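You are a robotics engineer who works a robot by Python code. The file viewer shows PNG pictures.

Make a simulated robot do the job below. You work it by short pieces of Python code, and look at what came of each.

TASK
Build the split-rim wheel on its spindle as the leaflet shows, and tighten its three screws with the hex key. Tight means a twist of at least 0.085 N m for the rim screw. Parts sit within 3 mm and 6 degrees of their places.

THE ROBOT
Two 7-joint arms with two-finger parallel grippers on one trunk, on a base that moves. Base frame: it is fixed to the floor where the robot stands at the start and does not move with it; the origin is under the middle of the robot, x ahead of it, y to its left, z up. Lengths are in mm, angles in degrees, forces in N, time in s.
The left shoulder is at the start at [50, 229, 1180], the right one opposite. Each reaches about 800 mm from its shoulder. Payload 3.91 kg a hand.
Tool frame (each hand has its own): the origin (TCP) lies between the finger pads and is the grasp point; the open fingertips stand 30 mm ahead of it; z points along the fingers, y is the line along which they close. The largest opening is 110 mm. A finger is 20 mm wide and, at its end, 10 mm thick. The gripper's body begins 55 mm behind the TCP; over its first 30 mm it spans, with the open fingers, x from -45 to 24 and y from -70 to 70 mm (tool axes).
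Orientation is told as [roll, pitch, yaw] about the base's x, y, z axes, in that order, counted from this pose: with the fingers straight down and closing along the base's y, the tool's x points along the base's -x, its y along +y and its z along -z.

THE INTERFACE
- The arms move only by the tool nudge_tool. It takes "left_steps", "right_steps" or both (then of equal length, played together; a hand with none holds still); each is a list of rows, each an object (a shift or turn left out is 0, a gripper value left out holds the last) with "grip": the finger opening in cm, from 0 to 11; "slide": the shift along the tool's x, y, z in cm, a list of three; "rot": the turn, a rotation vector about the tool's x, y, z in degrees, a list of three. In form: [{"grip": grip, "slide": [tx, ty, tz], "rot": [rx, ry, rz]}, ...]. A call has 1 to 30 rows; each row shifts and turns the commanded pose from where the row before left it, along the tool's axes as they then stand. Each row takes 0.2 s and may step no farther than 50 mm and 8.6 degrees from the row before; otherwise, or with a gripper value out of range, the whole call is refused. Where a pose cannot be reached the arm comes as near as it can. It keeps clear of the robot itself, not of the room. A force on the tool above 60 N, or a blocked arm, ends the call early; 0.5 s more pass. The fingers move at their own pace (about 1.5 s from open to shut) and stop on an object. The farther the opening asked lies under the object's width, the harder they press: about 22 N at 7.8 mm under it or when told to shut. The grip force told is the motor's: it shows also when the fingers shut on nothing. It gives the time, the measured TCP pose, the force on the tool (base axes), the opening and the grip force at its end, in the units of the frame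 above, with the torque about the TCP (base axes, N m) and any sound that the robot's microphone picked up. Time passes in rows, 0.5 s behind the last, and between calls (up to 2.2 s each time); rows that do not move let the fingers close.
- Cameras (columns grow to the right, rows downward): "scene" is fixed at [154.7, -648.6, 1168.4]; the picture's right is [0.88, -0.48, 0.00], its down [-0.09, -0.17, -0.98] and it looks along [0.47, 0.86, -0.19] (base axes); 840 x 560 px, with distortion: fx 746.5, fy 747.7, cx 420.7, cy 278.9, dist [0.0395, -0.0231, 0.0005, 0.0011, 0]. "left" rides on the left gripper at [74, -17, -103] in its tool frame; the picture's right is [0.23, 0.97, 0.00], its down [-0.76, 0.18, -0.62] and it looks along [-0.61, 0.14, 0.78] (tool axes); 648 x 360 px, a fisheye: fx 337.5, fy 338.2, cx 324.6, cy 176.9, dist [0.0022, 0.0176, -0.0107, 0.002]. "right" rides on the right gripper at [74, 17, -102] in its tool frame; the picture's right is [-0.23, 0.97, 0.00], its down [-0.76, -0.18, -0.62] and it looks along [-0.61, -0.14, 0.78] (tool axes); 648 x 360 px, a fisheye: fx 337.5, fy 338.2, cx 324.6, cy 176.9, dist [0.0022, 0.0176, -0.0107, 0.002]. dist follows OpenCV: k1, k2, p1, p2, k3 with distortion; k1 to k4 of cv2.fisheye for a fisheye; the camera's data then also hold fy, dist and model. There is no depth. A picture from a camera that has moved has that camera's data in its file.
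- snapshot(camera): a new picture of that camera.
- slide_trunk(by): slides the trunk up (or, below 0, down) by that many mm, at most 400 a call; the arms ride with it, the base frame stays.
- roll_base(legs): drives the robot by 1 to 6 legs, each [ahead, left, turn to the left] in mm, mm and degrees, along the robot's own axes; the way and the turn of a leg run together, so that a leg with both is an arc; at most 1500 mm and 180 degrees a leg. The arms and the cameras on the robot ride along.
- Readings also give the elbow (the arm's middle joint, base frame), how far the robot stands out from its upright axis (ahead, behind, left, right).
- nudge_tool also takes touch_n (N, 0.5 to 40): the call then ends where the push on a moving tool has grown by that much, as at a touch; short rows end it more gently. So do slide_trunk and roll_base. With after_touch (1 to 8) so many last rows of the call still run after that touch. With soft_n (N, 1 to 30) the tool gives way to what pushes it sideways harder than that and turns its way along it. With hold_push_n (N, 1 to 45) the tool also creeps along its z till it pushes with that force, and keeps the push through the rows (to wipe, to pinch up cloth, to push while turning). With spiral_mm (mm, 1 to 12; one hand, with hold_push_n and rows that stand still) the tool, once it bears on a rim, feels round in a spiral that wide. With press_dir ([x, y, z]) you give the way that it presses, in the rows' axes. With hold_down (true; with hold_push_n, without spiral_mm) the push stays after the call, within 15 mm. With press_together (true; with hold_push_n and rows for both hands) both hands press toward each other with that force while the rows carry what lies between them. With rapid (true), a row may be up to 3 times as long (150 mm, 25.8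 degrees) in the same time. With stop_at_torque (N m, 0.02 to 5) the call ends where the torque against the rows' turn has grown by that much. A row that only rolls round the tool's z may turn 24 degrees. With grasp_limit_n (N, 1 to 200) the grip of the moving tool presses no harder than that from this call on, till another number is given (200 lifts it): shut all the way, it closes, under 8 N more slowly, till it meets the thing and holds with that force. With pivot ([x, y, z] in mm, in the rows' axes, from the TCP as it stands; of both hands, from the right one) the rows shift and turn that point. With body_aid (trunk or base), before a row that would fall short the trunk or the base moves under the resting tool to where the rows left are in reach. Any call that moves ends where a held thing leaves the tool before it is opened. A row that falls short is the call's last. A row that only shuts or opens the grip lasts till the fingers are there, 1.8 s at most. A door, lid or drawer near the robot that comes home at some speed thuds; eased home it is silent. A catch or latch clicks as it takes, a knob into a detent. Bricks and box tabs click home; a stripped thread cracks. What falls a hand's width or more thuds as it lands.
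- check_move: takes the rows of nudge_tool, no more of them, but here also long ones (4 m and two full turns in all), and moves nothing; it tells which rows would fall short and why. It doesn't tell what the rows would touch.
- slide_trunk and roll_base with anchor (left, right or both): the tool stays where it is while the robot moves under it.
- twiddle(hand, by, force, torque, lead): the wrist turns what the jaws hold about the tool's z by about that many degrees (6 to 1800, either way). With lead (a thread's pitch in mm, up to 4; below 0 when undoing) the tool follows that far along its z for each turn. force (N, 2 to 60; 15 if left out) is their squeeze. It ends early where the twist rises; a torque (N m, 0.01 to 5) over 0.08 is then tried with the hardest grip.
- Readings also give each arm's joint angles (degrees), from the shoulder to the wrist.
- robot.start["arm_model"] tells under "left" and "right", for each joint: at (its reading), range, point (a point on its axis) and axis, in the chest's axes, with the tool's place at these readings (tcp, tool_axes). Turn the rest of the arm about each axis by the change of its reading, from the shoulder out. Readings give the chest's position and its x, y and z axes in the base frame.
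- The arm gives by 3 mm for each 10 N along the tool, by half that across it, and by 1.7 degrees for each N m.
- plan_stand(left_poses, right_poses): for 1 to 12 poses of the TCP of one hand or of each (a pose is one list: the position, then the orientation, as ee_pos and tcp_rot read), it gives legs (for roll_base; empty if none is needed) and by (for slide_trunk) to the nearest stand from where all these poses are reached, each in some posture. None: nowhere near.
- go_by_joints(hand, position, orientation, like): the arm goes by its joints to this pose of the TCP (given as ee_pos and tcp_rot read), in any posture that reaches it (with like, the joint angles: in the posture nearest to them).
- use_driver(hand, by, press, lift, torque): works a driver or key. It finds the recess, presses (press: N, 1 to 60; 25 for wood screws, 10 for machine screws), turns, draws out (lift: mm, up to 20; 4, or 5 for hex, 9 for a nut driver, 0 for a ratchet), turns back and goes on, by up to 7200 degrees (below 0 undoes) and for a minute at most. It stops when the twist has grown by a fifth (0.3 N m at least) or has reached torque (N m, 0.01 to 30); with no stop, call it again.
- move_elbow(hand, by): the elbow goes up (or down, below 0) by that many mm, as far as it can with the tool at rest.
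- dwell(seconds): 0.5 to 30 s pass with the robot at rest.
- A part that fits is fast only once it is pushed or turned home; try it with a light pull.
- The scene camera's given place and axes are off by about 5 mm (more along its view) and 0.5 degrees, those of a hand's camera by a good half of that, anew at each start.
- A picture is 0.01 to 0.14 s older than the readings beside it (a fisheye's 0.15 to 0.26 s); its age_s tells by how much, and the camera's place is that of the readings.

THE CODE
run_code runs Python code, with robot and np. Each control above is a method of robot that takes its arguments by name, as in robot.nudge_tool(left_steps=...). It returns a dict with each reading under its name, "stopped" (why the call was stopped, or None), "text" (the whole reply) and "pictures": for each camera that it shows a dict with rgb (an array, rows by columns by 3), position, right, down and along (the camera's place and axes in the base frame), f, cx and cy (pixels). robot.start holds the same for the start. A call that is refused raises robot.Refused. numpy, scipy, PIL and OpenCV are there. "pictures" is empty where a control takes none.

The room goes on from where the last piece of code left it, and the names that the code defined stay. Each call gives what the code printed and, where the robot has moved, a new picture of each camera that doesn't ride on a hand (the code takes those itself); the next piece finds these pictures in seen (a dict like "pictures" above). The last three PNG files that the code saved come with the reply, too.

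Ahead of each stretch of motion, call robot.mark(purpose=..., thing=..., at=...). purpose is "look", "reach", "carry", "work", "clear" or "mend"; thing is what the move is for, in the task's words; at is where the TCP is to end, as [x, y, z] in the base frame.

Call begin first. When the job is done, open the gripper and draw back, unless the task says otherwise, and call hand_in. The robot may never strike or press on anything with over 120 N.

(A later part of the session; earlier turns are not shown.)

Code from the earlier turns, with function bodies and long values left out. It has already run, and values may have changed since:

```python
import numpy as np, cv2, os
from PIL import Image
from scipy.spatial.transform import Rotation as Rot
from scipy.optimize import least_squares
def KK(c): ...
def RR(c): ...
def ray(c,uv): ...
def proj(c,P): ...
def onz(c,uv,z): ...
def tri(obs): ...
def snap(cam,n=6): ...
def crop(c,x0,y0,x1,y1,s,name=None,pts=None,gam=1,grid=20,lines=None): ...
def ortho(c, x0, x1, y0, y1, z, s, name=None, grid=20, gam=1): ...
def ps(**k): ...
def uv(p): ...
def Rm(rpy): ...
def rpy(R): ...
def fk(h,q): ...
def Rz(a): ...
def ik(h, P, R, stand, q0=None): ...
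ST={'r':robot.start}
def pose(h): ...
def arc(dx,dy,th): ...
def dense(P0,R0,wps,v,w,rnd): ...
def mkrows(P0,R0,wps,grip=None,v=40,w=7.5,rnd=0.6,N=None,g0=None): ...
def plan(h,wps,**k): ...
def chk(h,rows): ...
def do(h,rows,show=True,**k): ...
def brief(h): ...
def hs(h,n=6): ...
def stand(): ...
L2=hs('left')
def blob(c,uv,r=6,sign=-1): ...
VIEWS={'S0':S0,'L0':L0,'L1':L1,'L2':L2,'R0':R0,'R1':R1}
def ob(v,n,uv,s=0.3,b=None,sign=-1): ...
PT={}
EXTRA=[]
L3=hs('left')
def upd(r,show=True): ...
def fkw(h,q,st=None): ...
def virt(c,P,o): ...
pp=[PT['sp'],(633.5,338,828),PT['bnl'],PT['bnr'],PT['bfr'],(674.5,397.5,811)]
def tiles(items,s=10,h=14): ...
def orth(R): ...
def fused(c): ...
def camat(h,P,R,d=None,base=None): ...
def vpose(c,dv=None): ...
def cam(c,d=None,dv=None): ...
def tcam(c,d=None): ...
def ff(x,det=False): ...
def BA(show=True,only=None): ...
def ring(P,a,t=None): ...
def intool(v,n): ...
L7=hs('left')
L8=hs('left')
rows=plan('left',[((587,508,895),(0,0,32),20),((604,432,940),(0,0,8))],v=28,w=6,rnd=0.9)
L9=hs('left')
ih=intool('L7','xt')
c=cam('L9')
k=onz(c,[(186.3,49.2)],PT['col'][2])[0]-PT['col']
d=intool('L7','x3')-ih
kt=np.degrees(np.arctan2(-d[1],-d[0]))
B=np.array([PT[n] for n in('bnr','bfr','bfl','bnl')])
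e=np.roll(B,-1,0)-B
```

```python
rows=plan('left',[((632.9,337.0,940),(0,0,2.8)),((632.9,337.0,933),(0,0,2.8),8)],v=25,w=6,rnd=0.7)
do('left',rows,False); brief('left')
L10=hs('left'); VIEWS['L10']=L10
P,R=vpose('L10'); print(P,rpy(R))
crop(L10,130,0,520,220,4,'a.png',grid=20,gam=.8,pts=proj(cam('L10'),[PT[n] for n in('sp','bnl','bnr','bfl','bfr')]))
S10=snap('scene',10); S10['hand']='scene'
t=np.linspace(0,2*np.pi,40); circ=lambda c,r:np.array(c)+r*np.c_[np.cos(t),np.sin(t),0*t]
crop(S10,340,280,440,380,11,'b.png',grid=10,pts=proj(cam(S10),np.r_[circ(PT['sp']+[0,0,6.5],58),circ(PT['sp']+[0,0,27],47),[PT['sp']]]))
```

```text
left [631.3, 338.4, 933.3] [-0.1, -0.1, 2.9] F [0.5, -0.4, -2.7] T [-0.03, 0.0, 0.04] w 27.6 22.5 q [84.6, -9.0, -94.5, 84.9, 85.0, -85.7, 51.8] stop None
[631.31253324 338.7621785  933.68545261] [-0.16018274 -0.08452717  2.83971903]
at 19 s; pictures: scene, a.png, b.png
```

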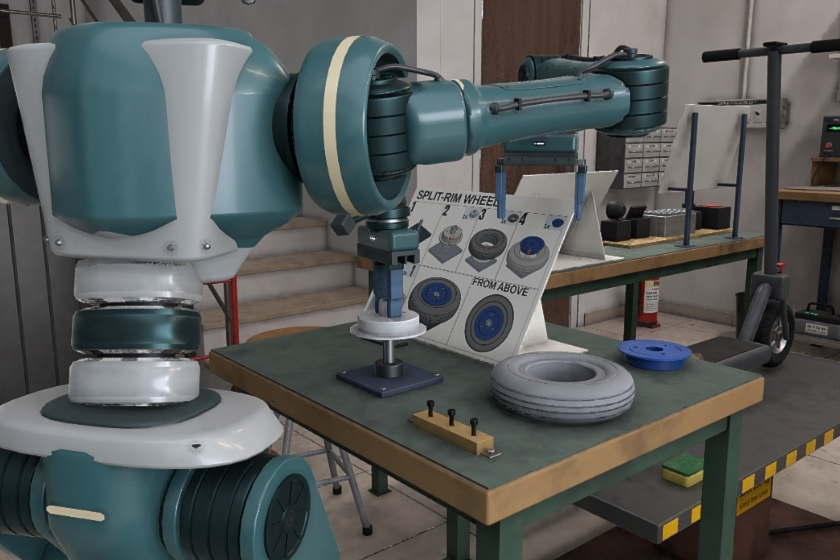

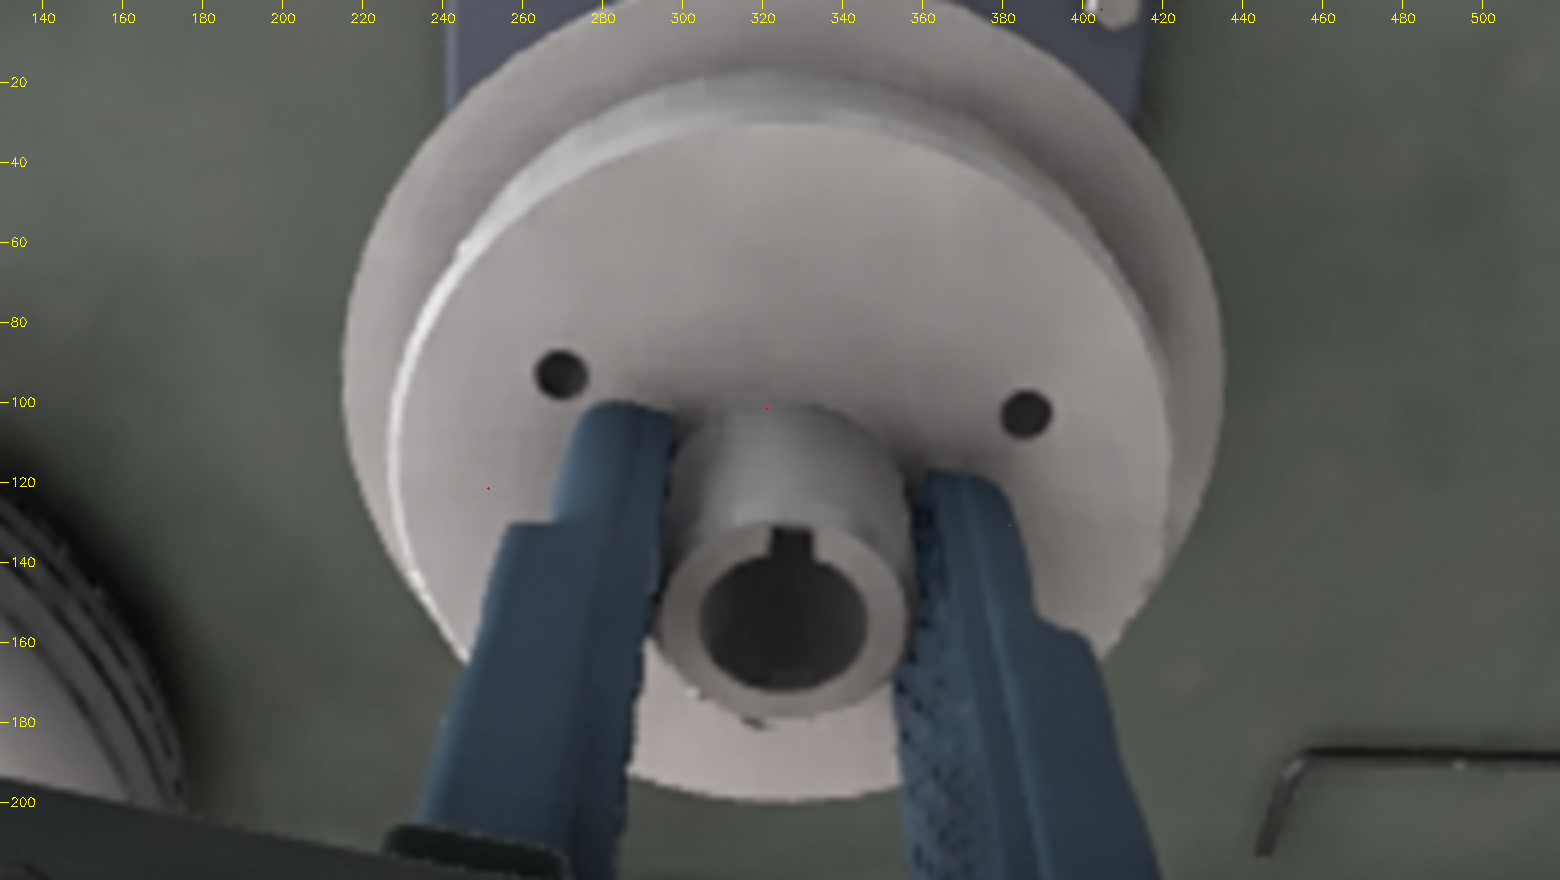

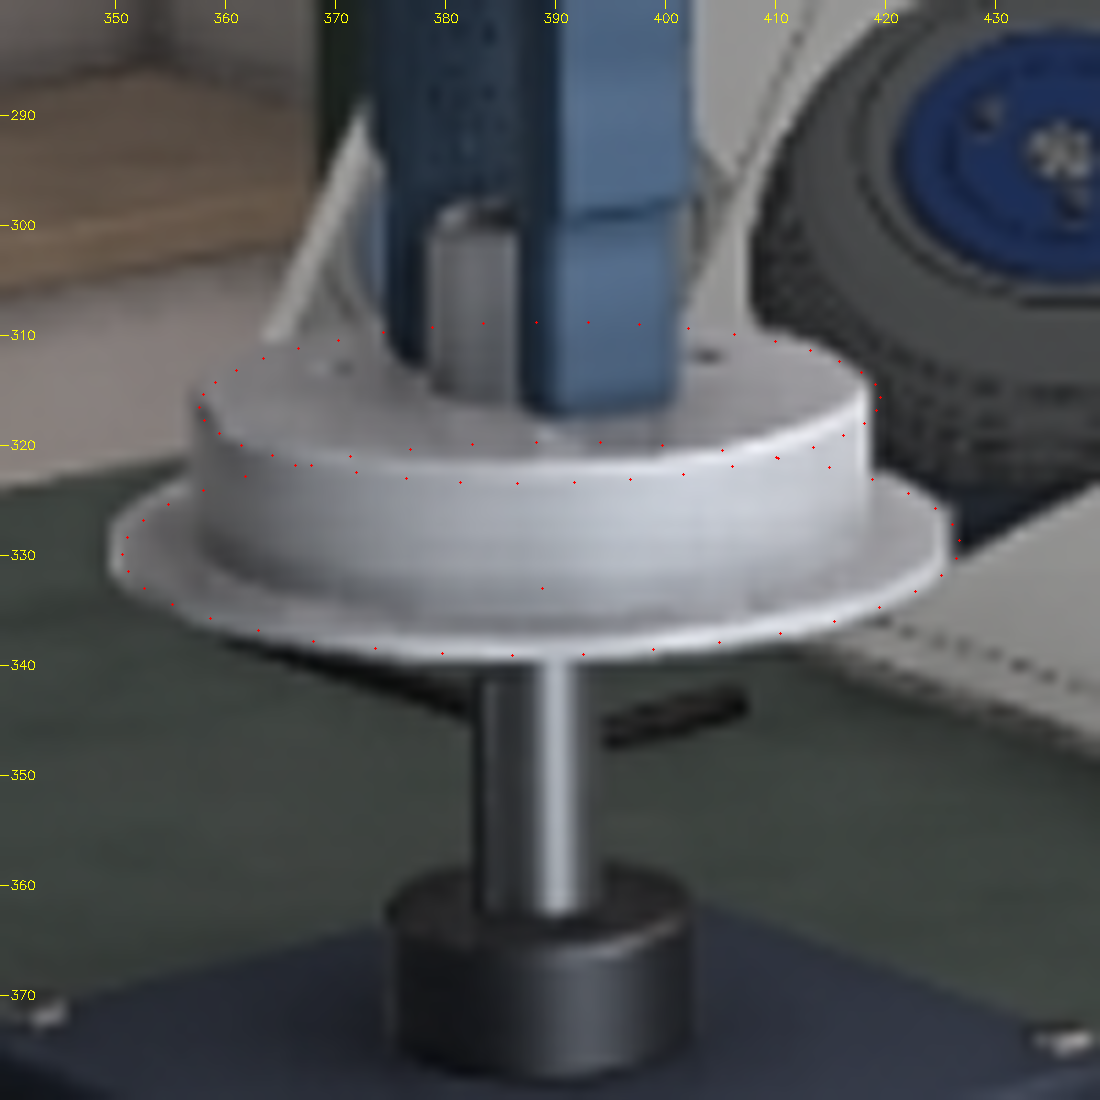

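```python
def toloc(p,th=11.1): return (Rz(-th)@(np.array(p)-PT['sp']).T).T
print('L9 right edge',toloc(onz(cam('L9'),[(126.5,5),(129,55),(133.5,105)],806)).round(1))
print('L9 far edge',toloc(onz(cam('L9'),[(160,117),(210,122.5)],806)).round(1))
crop(L10,230,0,430,40,7,'a.png',grid=10,gam=.7)
print('L10 edges',toloc(onz(cam('L10'),[(240.7,5),(241,22),(416.5,5),(413.5,28)],806)).round(1))
print('bolt',toloc(onz(cam('L10'),[(408.5,1)],809.6)).round(1),toloc(PT['bnl']))
print('ks',onz(cam('L10'),[(445,213)],800.6),PT['ks'])
Image.fromarray(tiles([(L10,445,210),(L10,455,190),(L2,106,92),(L3,45,150),(L9,338,208),(L9,431,193)],s=10)).save('b.png')
```

```text
L9 right edge [[-36.6 -59.2 -66.4]
 [  4.6 -59.2 -66.4]
 [ 50.3 -59.6 -66.4]]
L9 far edge [[ 59.5 -34.2 -66.4]
 [ 59.1  12.  -66.4]]
L10 edges [[-38.8 -58.8 -66.4]
 [-26.5 -58.6 -66.4]
 [-49.5  59.9 -66.4]
 [-32.8  60.8 -66.4]]
bolt [[-51.8  53.  -62.8]] [-50.81537657  50.74404982 -62.81299504]
ks [[749.22043387 501.64205208 800.6       ]] [749.38577453 501.10912767 800.1849596 ]
at 19 s; pictures: a.png, b.png
```

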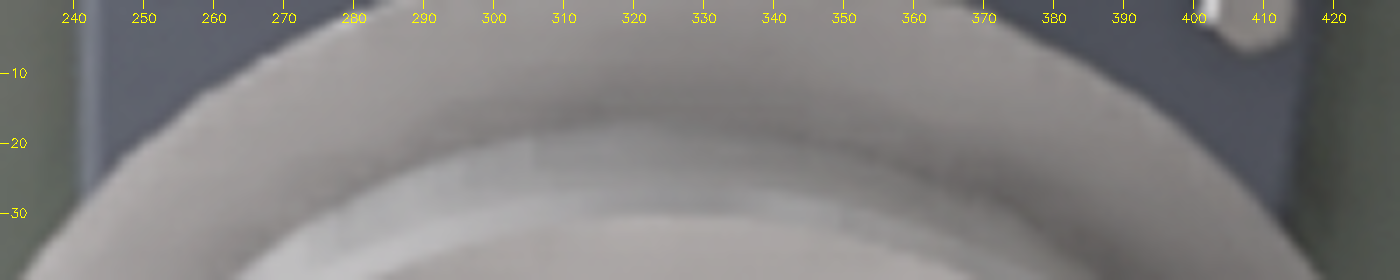

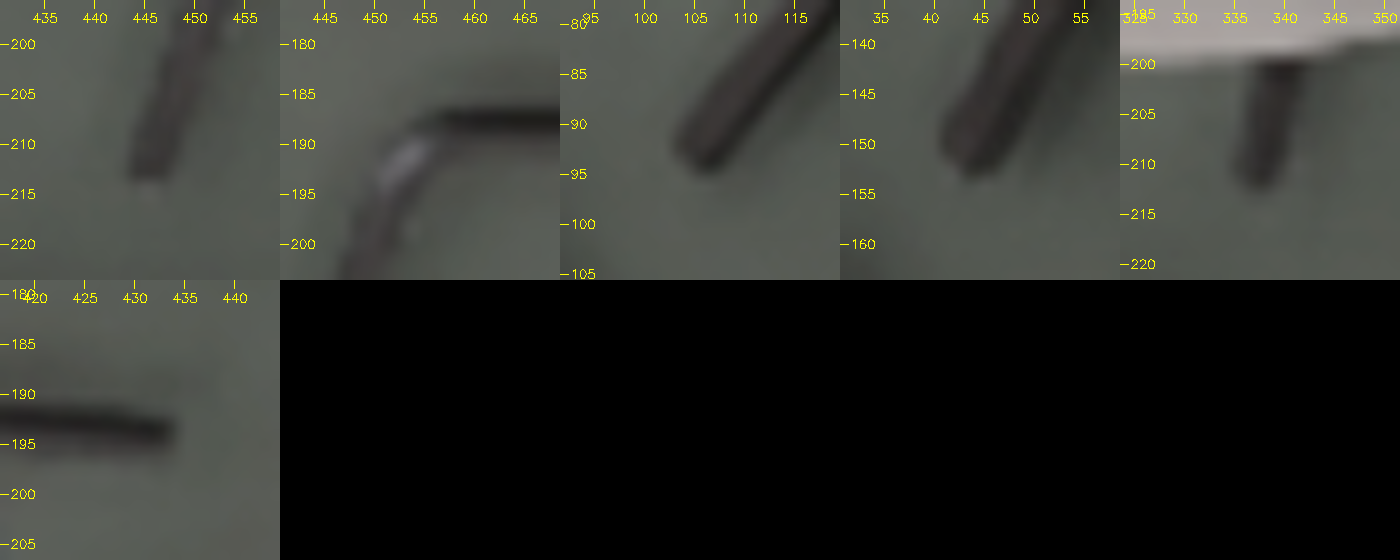

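```python
def rel(h,ds,rots=None,grip=None):
    R=pose(h)[1]; rows=[]
    for i,d in enumerate(ds):
        row={'slide':[float(x) for x in R.T@np.array(d,float)/10]}
        if rots is not None and rots[i] is not None:
            row['rot']=[float(x) for x in R.T@np.array(rots[i],float)]; R=Rot.from_rotvec(np.radians(rots[i])).as_matrix()@R
        if grip is not None: row['grip']=grip
        rows.append(row)
    return rows
def mf(h): print('mean',ST['r'].get(h+'_mean force'),[l for l in ST['r']['text'].split('\n') if ':' not in l[:30] or 'sound' in l or 'hear' in l])
do('left',rel('left',[(1.1,-.9,-2),(0,0,-3),(0,0,-3),(0,0,-3),(0,0,-3),(0,0,0),(0,0,0)]),False,touch_n=6); brief('left'); mf('left')
```

```text
left [631.9, 336.5, 921.1] [0.1, -0.2, 2.9] F [1.3, 1.3, -2.7] T [0.05, -0.09, 0.0] w 27.6 22.5 q [83.4, -9.4, -95.7, 84.4, 83.7, -84.7, 51.9] stop None
mean [1.4, 1.77, -2.56] ["left joints allow a turn about the tool's z of: [220.0, -120.0]"]
at 20 s; pictures: scene
```

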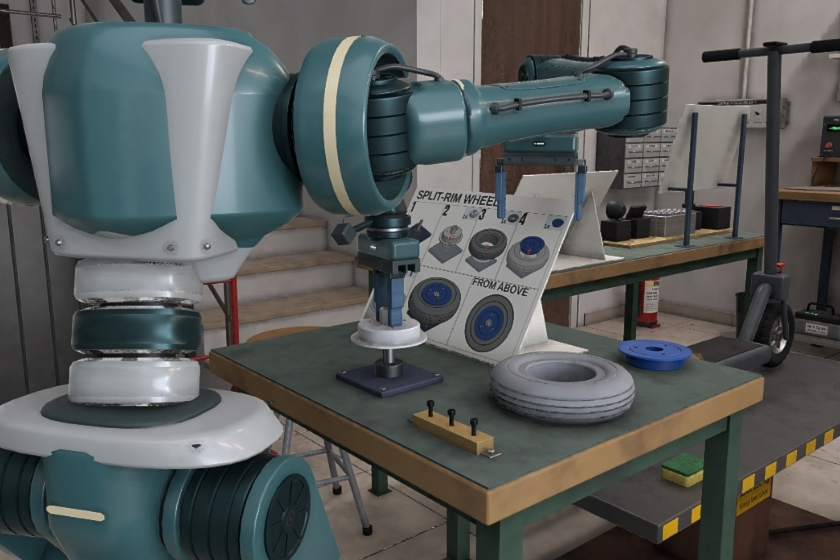

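```python
do('left',rel('left',[(.3,.35,-3)]+[(0,0,-4)]*10+[(0,0,-2)]*2),False,touch_n=8); brief('left'); mf('left')
L11=hs('left'); VIEWS['L11']=L11
crop(L11,130,0,520,220,4,'a.png',grid=20,gam=.7)
S11=snap('scene',10); crop(S11,340,300,440,400,10,'b.png',grid=10)
```

```text
left [632.3, 337.3, 883.0] [0.1, 0.1, 2.9] F [-1.3, 4.6, -1.7] T [0.05, -0.01, -0.04] w 27.6 22.1 q [79.5, -10.0, -98.6, 82.0, 80.5, -81.9, 51.0] stop stopped in row 12 (left hand): the force on the tool changed by as much as was asked; the commanded pose now lies on the row's line, as far along as the tool got
mean None ["left joints allow a turn about the tool's z of: [220.0, -120.0]"]
at 23 s; pictures: scene, a.png, b.png
```

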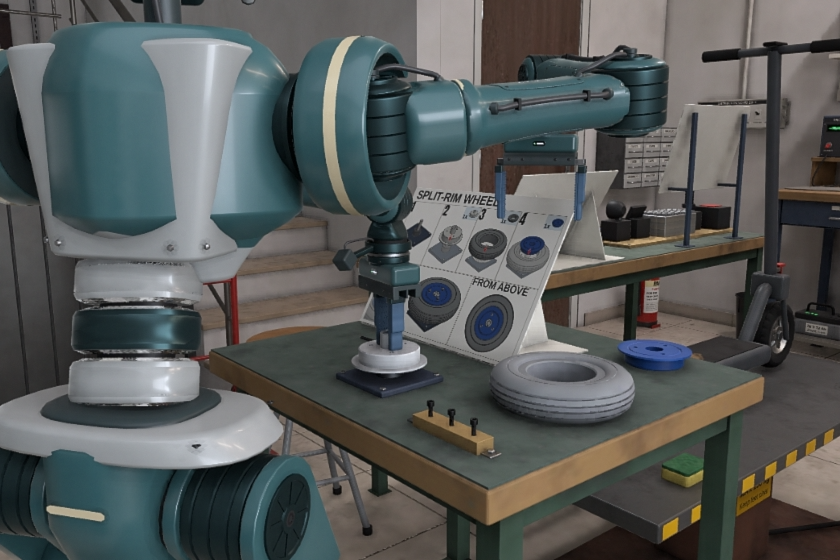

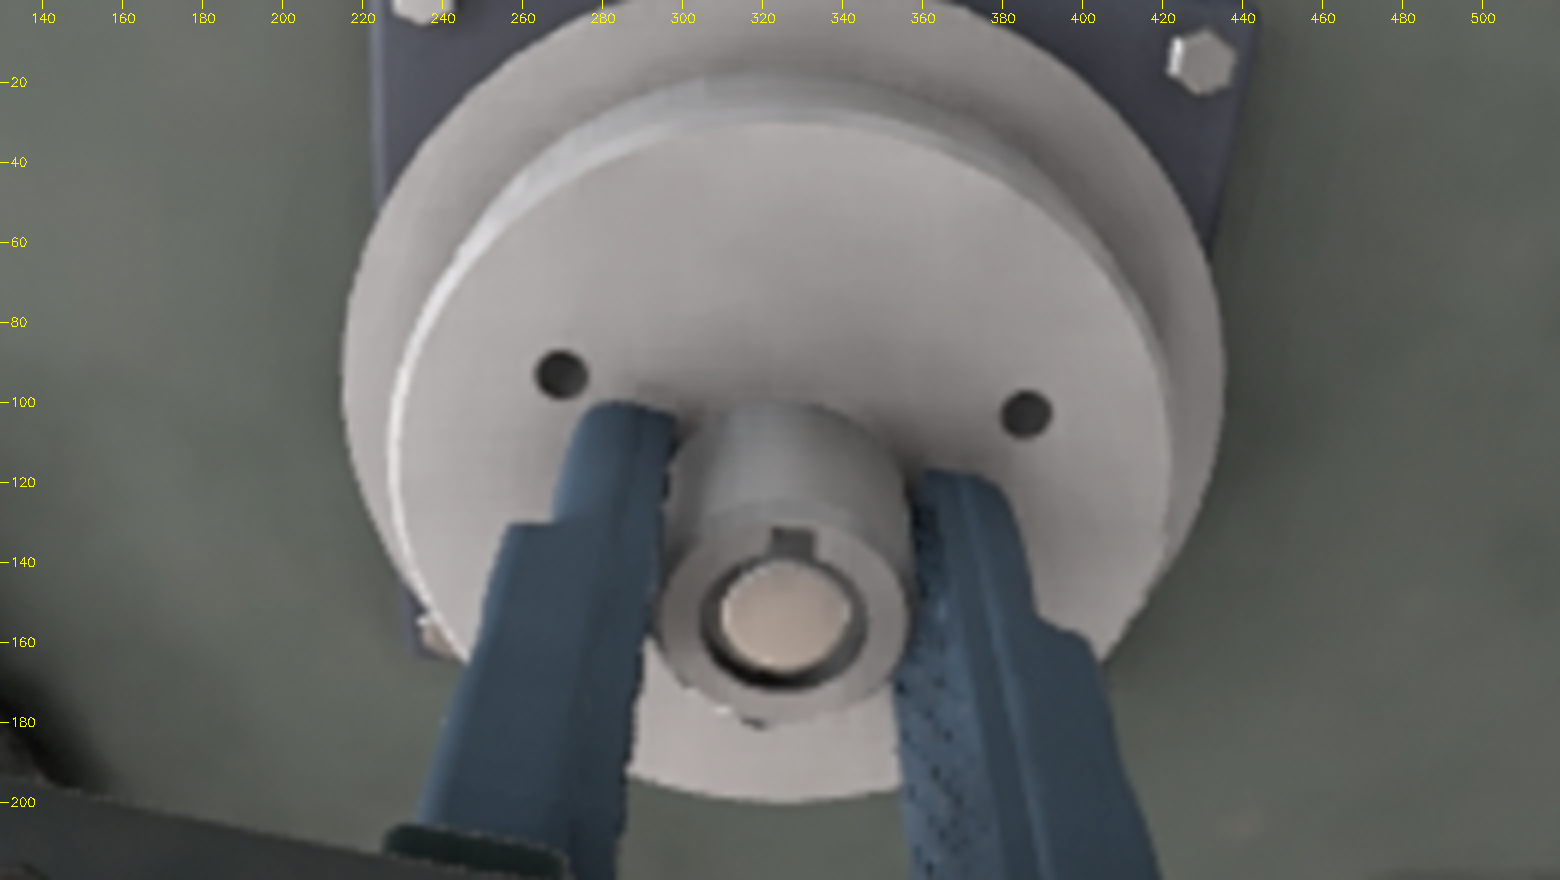

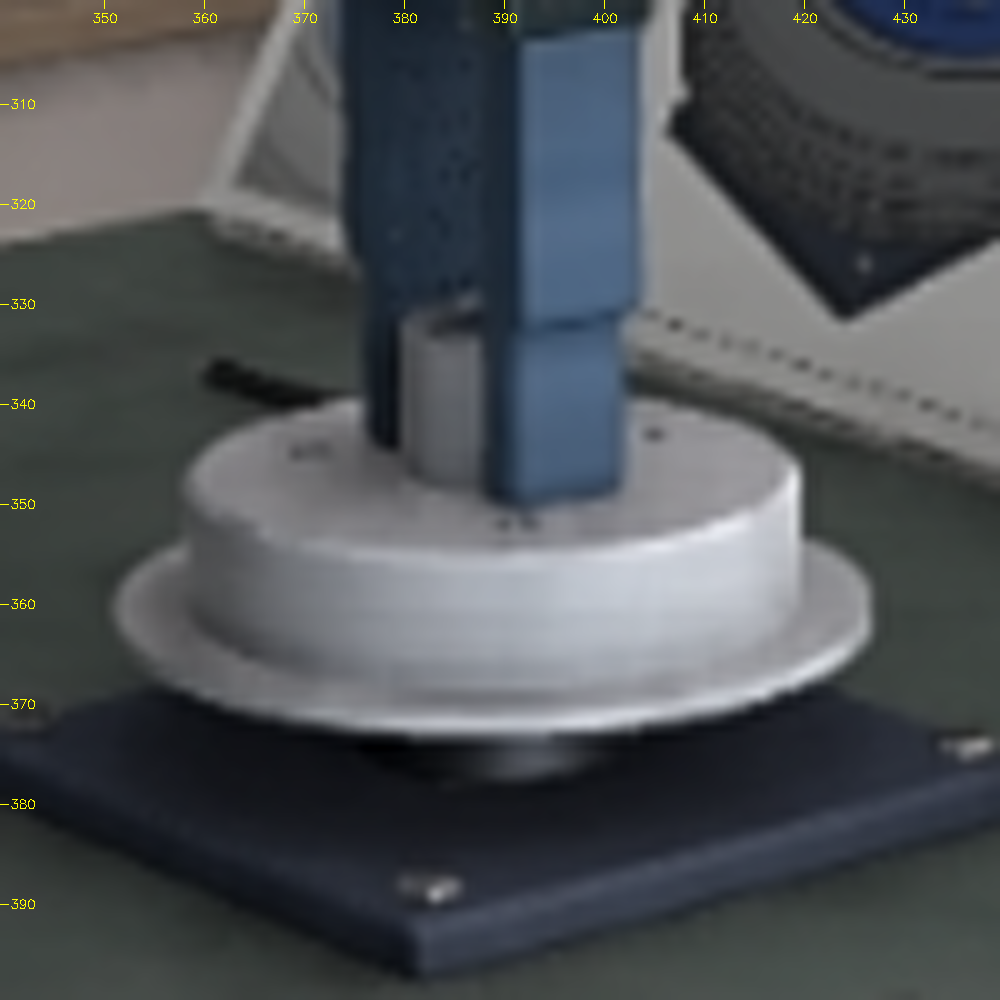

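```python
ob('L11','bnl',(430.5,15.3),.5); ob('L10','ks',(445.3,213),.6); ob('L9','ks',(337.3,212),.6); ob('L9','kt',(433.7,194),.6); ob('L11','sp',(325.7,153.5),.6); ob('L10','bnl',(408,1),1.2)
BA(only=('sp','col','ks','kt'))
def fitcirc(obs,x0,fix={}):
    keys=[k for k in('x','y','z','r') if k not in fix]
    def g(x):
        p=dict(zip(keys,x)); p.update(fix); r=[]
        for c,pts in obs:
            tt=np.linspace(0,2*np.pi,1440); q=proj(c,np.c_[p['x']+p['r']*np.cos(tt),p['y']+p['r']*np.sin(tt),np.full(1440,p['z'])]); ctr=q.mean(0)
            for a in np.array(pts,float):
                i=np.argmin(((q-a)**2).sum(1)); tg=q[(i+1)%1439]-q[i-1 if i else -2]; tg/=np.linalg.norm(tg); r.append(tg[0]*(a-q[i])[1]-tg[1]*(a-q[i])[0])
        return r
    s=least_squares(g,[x0[k] for k in keys],diff_step=1e-4,loss='soft_l1'); o=dict(zip(keys,s.x.round(2))); o.update(fix)
    return {k:float(v) for k,v in o.items()},np.round(s.fun,1)
tb=[(cam('S0'),[(526.5,370),(596.3,373.5),(560,361.5),(566,381.5),(540,378.5),(585,365.5)]),(cam('R0'),[(614.5,188),(622,197.5),(635,194),(645,186.5),(622,170),(644,155)]),(cam('L9'),[(38.3,195),(18,152),(12,207.5),(30,168)])]
print(fitcirc(tb,dict(x=804,y=139,z=844,r=47)))
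crop(L9,0,70,100,245,6,'a.png',grid=10,gam=.7)
```

```text
left [ 2.12 -1.14 -2.68 -0.03  0.08 -0.09] [0.59 0.34 0.93 0.09 0.13 0.1 ]
right [ 1.65 -0.07  3.98 -0.02 -0.32  0.  ] [0.67 0.5  0.9  0.14 0.19 0.13]
scene [-2.95  1.88 -9.6  -0.01  0.22  0.11] [2.46 2.8  2.95 0.13 0.11 0.16]
col [633.5 337.6 825.5] [0.7 0.5 1.3]
ks [749.6 501.1 800.4] [0.9 0.8 1.3]
kt [694.3 582.4 799.8] [0.9 0.8 1.4]
sp [633.6 337.6 872.5] [0.7 0.5 1.2]
{} cost 36.9 [ 9.63  0.37 -0.06]
{'L0': [-0.2, 0.4, -0.3], 'L1': [0.1, 0.6, 0.1], 'L2': [-1.1, -0.1, -0.0], 'L3': [0.7, 0.0, 0.1], 'L5': [-0.6, -0.1, -0.0], 'L6': [0.5, 0.1, 1.6], 'R0': [0.3, 0.1, 0.3], 'R1': [0.3, 0.2, -0.1], 'L7': [-0.3, -0.1, -0.1], 'L9': [-0.3, -0.3, -0.5], 'L10': [0.3, -0.4, -0.1], 'L11': [0.1, -0.3, -0.4]}
({'x': 804.86, 'y': 138.3, 'z': 842.09, 'r': 48.92}, array([-1. ,  0. , -0.7, -0.7, -0.3, -0.4, -0.2, -1.1,  0.8,  2. ,  1. ,
       -0.1, -1.2,  2.1,  2.9,  1.3]))
at 23 s; pictures: a.png
```

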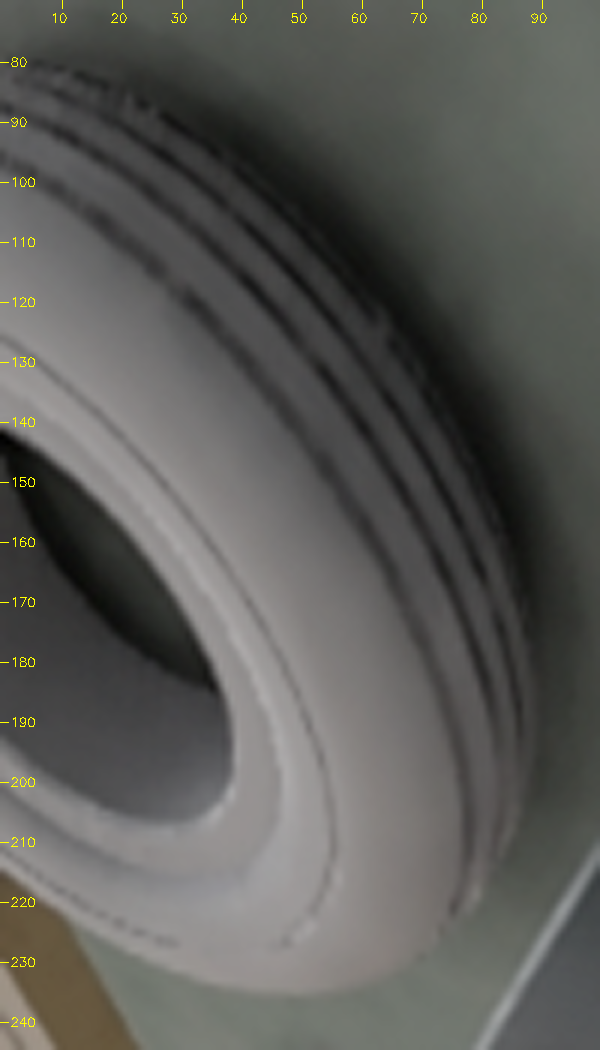

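```python
robot.mark(purpose='clear',thing='white rim half',at=[595,500,975])
do('left',[{'slide':[0,0.05,.12]},{'grip':4.5}],False); brief('left')
L12=hs('left'); VIEWS['L12']=L12
lr=plan('left',[((632.5,337.5,935),(0,0,2.9),25),((595,500,975),(0,0,0))],N=12,rnd=.7)
rr=plan('right',[((858,110,990),(0,0,41)),((852.6,81.3,912),(0,0,40))],N=12,grip=7.6,rnd=.9)
print(robot.check_move(left_steps=lr,right_steps=rr)['text'])
robot.mark(purpose='reach',thing='tyre',at=[852.6,81.3,846])
upd(robot.nudge_tool(left_steps=lr,right_steps=rr),False); brief('left'); brief('right')
L13=hs('left'); R2=hs('right'); VIEWS.update(L13=L13,R2=R2)
crop(L12,200,0,450,220,4,'c.png',grid=20,gam=.7)
crop(L13,0,0,300,200,4,'a.png',grid=20,gam=.8)
crop(R2,200,0,648,260,3,'b.png',grid=20,pts=proj(cam('R2'),circ((804.9,138.3,842),48.5)))
```

```text
left [632.9, 334.5, 883.4] [0.0, 0.0, 2.4] F [0.2, -2.1, 1.7] T [0.0, -0.05, -0.02] w 44.2 0.0 q [79.4, -10.2, -98.7, 81.8, 80.5, -81.9, 50.5] stop None
every row is in reach
left [593.3, 500.6, 972.9] [-0.1, -0.1, 0.5] F [-0.7, -0.4, -0.2] T [-0.03, 0.01, -0.01] w 44.4 0.0 q [88.3, 15.1, -90.7, 92.7, 88.2, -88.8, 32.8] stop None
right [851.9, 82.5, 913.6] [-0.1, 0.0, 39.8] F [0.5, -0.9, 0.5] T [-0.02, -0.04, 0.0] w 75.7 0.1 q [85.5, 96.2, -100.2, 111.9, 84.7, -76.2, 21.8] stop None
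at 27 s; pictures: scene, c.png, a.png, b.png
```

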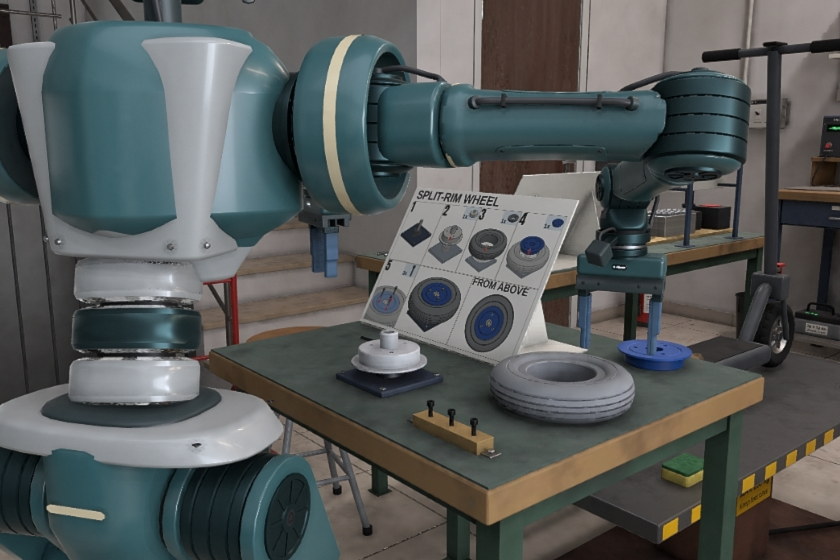

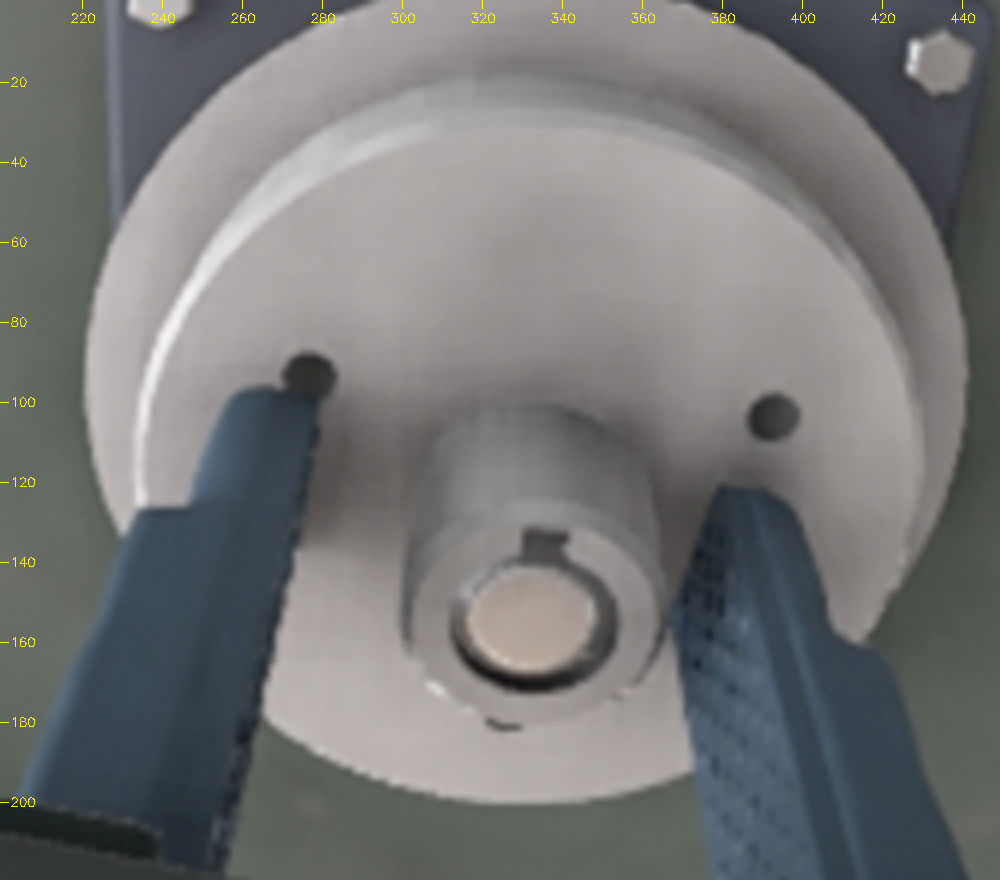

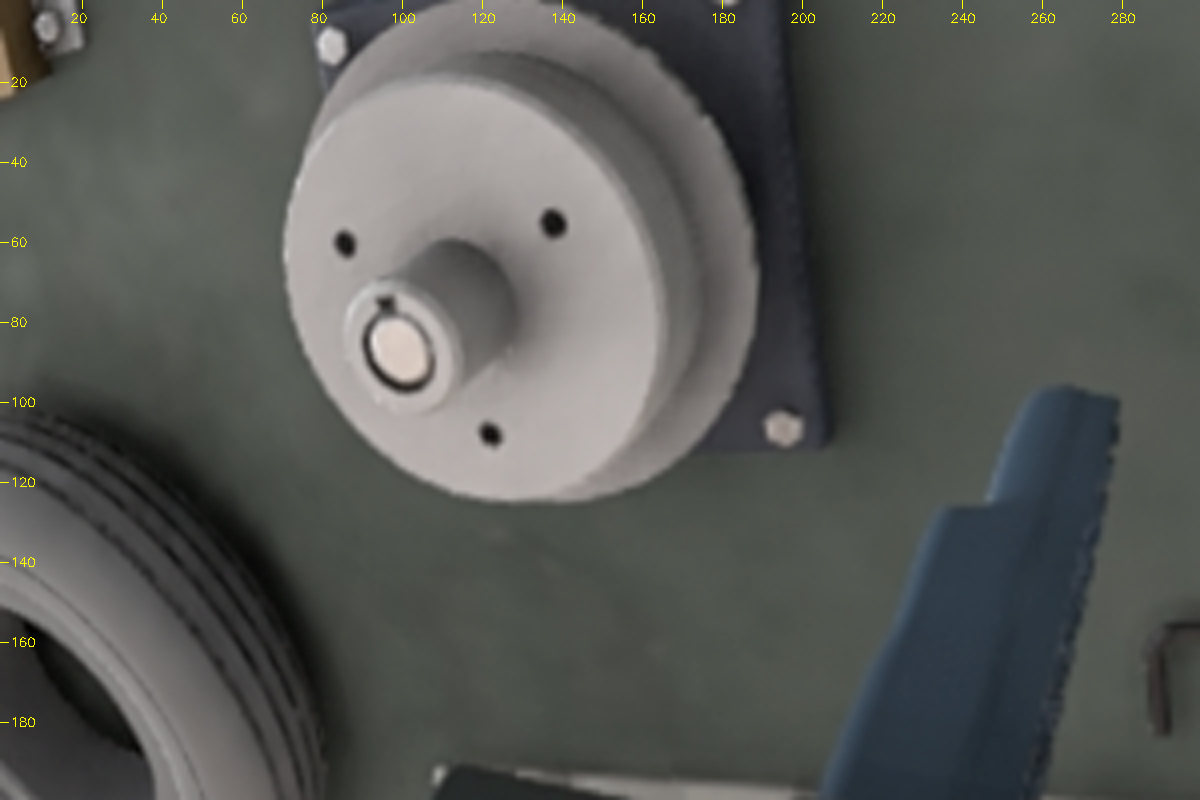

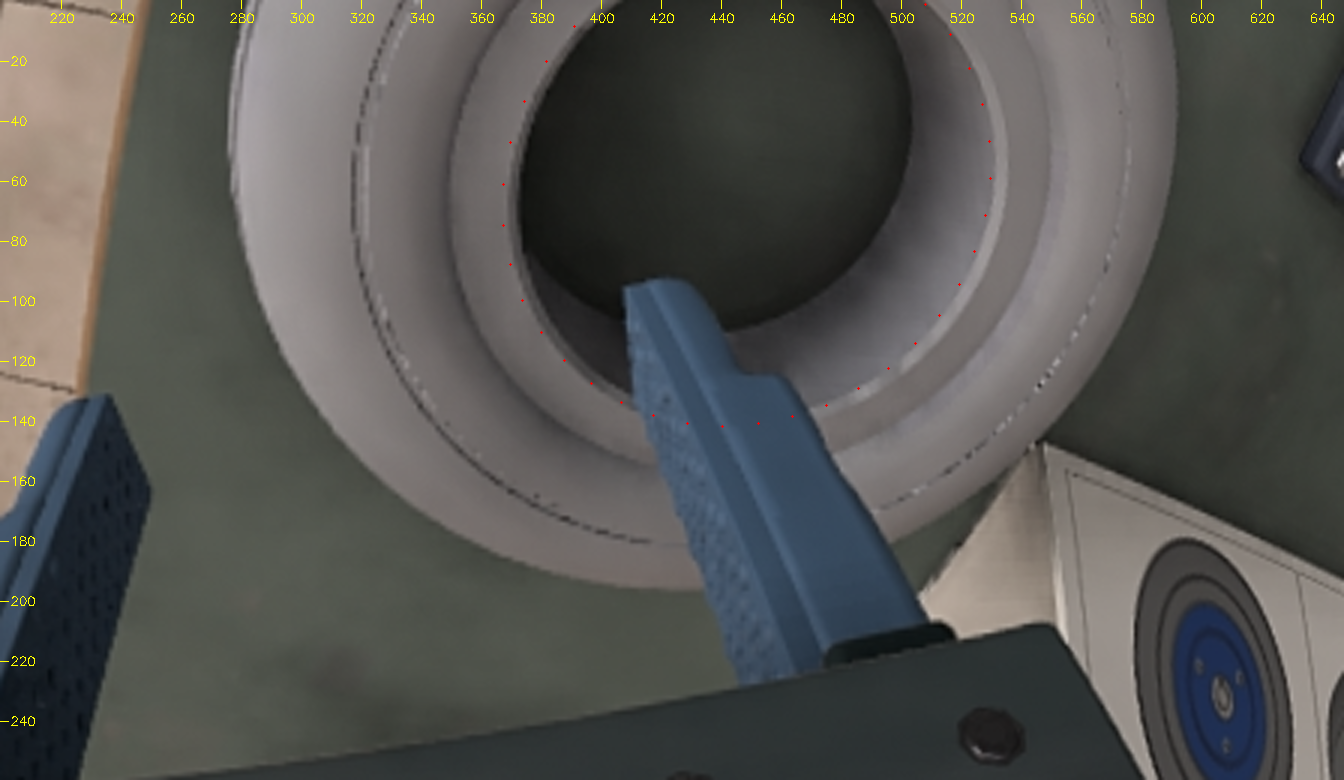

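```python
ob('L13','hL',(137.6,55.3),b=5); ob('L13','hR',(85.6,60.2),b=4); ob('L13','hF',(122,108),b=4); ob('L13','sp',(99.2,87.3),.5); ob('L13','bfl',(195,106.5),.5); ob('L13','bnr',(82.3,11),.6); ob('L13','ks',(289.7,183),.6)
ob('L12','hL',(392.6,103.6),b=9); ob('L12','hR',(276.7,93.5),.6); ob('L12','sp',(332,154),.6); ob('L12','bnl',(434.5,15.2),.5)
PT['hF']=onz(cam('L13'),[(122,108)],850)[0]
EXTRA.append(lambda P,C,D:np.r_[ring(P,('hL','hR','hF')),(np.mean([P[n][:2] for n in('hL','hR','hF')],0)-P['sp'][:2])/.4])
BA(only=('sp','hL','hR','hF'))
Hh=np.array([PT[n] for n in('hF','hL','hR')]); m=Hh.mean(0); print(m,np.degrees(np.arctan2(*(Hh-m)[:,1::-1].T))%120)
c=cam('R2')
top=[(372,65),(376,39),(398,2),(381,102),(405,130),(531.3,50),(524,18),(523,90),(500,118),(480,131)]
bot=[(503.5,38),(499,10),(494,72),(470,99),(445,109),(400,104),(380,89)]
for z in(840,843): print(fitcirc([(c,top)],dict(x=804,y=139,r=47),dict(z=z)))
for z in(802,805): print(fitcirc([(c,bot)],dict(x=804,y=139,r=47),dict(z=z)))
print(fitcirc([(c,[(275.5,40),(278,10),(591.5,25),(586,80)])],dict(x=804,y=139,r=100),dict(z=824)))
print(fitcirc([(c,top)]+tb[:1]+tb[2:],dict(x=804,y=139,r=47,z=842)))
```

```text
left [ 2.24 -1.1  -2.82 -0.01  0.07 -0.08] [0.57 0.32 0.91 0.09 0.12 0.1 ]
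right [ 1.73 -0.08  3.86 -0.03 -0.32 -0.  ] [0.66 0.49 0.9  0.14 0.19 0.13]
scene [-3.06  1.56 -9.3  -0.01  0.22  0.1 ] [2.39 2.76 2.87 0.13 0.1  0.15]
hF [663.  343.3 850.6] [0.6 0.5 1.1]
hL [614.2 360.9 850.7] [0.6 0.5 1.1]
hR [623.4 309.7 850.6] [0.6 0.5 1.1]
sp [633.5 337.6 872.9] [0.6 0.4 1.1]
{} cost 40.5 [ 9.64  0.42 -0.04]
{'L0': [-0.1, 0.4, -0.4], 'L1': [0.1, 0.6, 0.1], 'L2': [-1.1, -0.2, 0.0], 'L3': [0.6, -0.1, 0.2], 'L5': [-0.6, -0.2, -0.0], 'L6': [0.5, 0.0, 1.6], 'R0': [0.4, 0.1, 0.3], 'R1': [0.3, 0.2, -0.1], 'L7': [-0.3, -0.2, -0.1], 'L9': [-0.2, -0.3, -0.5], 'L10': [0.3, -0.5, -0.1], 'L11': [0.0, -0.4, -0.2], 'L12': [-0.1, -0.2, -0.5], 'L13': [0.0, 0.9, 0.2]}
[633.53690345 337.92746488 850.63611526] [10.24209443 10.1267646  10.25143307]
({'x': 802.91, 'y': 140.24, 'r': 48.59, 'z': 840.0}, array([-0.7, -0.3,  0.9, -0.4,  1.9, -0.6,  0.2,  0.2, -0.3,  0.1]))
({'x': 802.57, 'y': 138.63, 'r': 47.73, 'z': 843.0}, array([-0.7, -0.3,  0.9, -0.4,  1.9, -0.6,  0.2,  0.2, -0.3,  0.1]))
({'x': 802.86, 'y': 139.62, 'r': 49.18, 'z': 802.0}, array([-0.5,  0.5, -0.6,  0.5,  0.2,  0.1, -0.2]))
({'x': 802.57, 'y': 138.31, 'r': 48.47, 'z': 805.0}, array([-0.5,  0.5, -0.6,  0.5,  0.2,  0.1, -0.2]))
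({'x': 806.2, 'y': 147.15, 'r': 107.2, 'z': 824.0}, array([-1.1,  1.1, -0.7,  0.7]))
({'x': 802.78, 'y': 138.95, 'z': 842.4, 'r': 47.95}, array([-0.9, -0.4,  0.9, -0.7,  1.6, -0.5,  0.3,  0.2, -0.4, -0.1, -1.7,
        2.2, -0.6, -0.4, -0.3,  0.2, -0.5,  1.8,  4. ,  1.2]))
at 27 s; pictures: none, as the robot has not moved
```

```python
robot.mark(purpose='reach',thing='tyre',at=[849.9,82.7,846])
do('right',plan('right',[((849.9,82.7,875),(0,0,40),25),((849.9,82.7,846),(0,0,40),15)],grip=7.2),False); brief('right')
R3=hs('right'); VIEWS['R3']=R3
crop(R3,150,0,648,260,3,'a.png',grid=20,pts=proj(cam('R3'),circ((802.7,138.9,842.5),47.9)))
```

```text
right [849.7, 80.4, 845.9] [0.0, 0.0, 40.4] F [-0.6, 0.5, -0.3] T [0.02, 0.01, 0.04] w 72.1 0.2 q [78.2, 91.6, -105.8, 107.7, 81.2, -63.8, 23.1] stop None
at 29 s; pictures: scene, a.png
```

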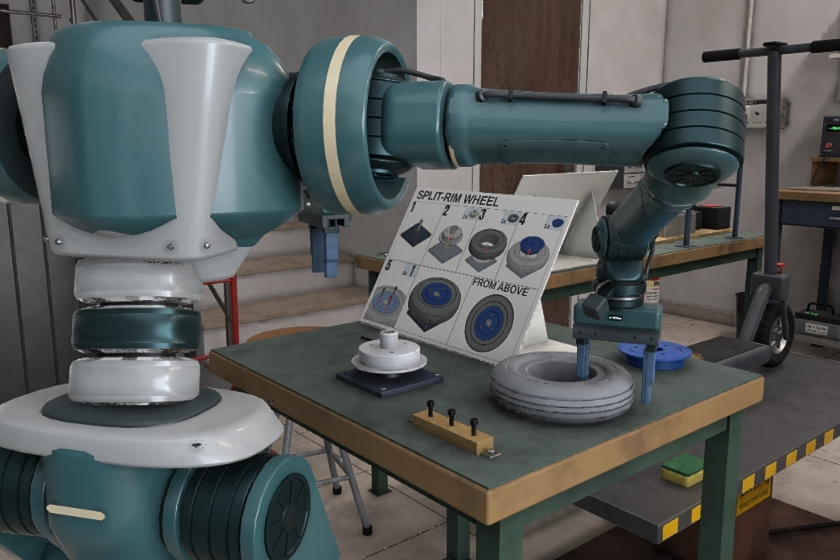

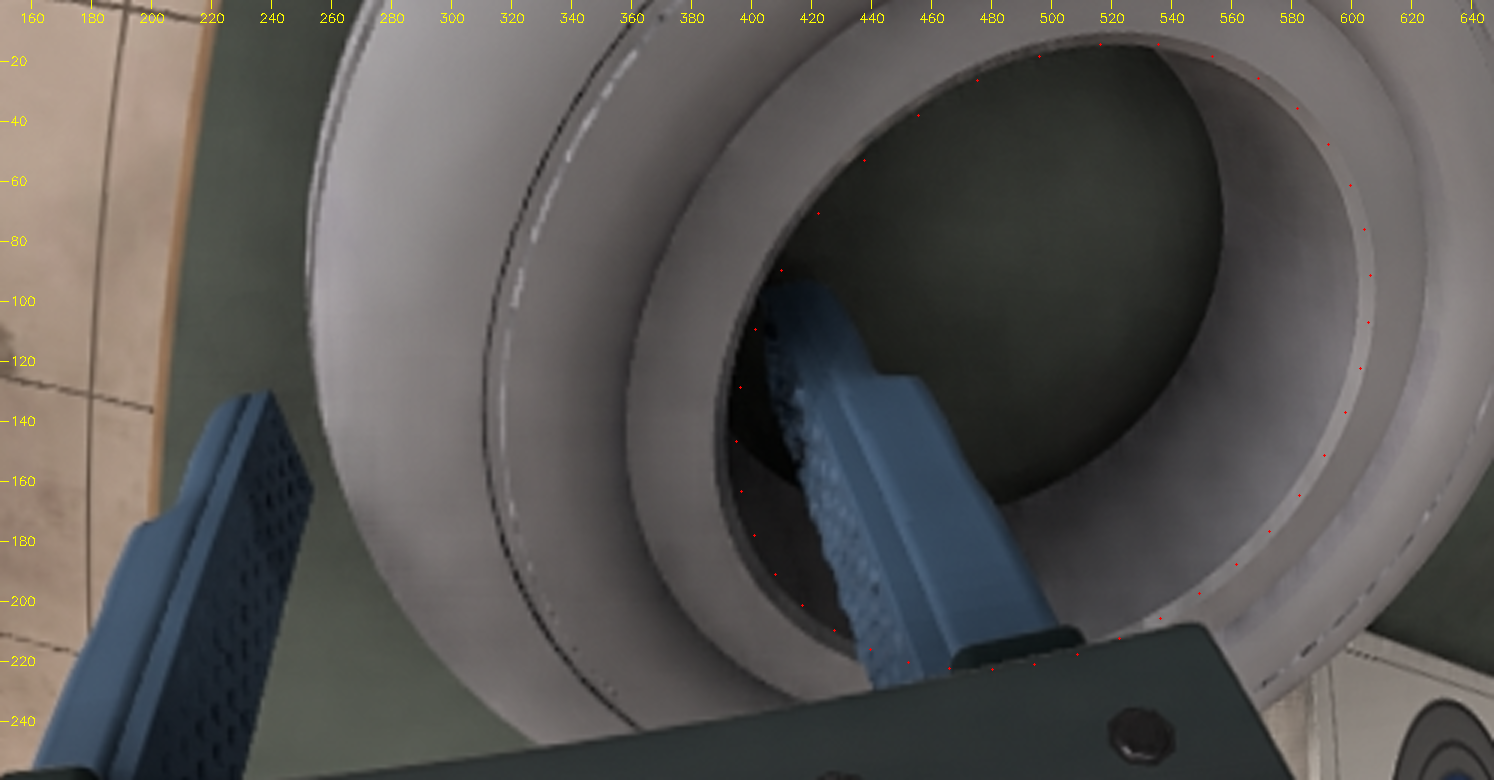

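```python
do('right',[{'grip':0}],False); brief('right')
R4=hs('right'); VIEWS['R4']=R4
robot.mark(purpose='carry',thing='tyre',at=[680.7,281.4,874])
do('right',[{'slide':[0,0,-.2]},{'slide':[0,0,-.4]},{'slide':[0,0,-.5]},{'slide':[0,0,-.4]},{},{}],False); brief('right'); mf('right')
R5=hs('right'); VIEWS['R5']=R5
Image.fromarray(np.vstack([crop(c,200,0,648,240,2.5,None,grid=20) for c in (R4,R5)])).save('a.png')
S5b=snap('scene'); crop(S5b,470,320,680,440,6,'b.png',grid=10)
```

```text
right [849.6, 80.3, 845.9] [0.0, 0.0, 40.4] F [-0.1, 0.3, -0.4] T [0.0, 0.03, -0.01] w 53.0 22.2 q [78.2, 91.7, -105.8, 107.8, 81.2, -63.8, 23.1] stop None
right [849.7, 81.6, 859.5] [-0.3, 0.3, 40.4] F [-0.2, 0.6, -6.0] T [-0.36, -0.33, 0.0] w 53.0 21.9 q [79.0, 92.7, -103.9, 109.0, 81.8, -66.6, 22.9] stop None
mean [0.06, 0.08, -6.66] ["right joints allow a turn about the tool's z of: [150.0, -190.0]"]
at 32 s; pictures: scene, a.png, b.png
```

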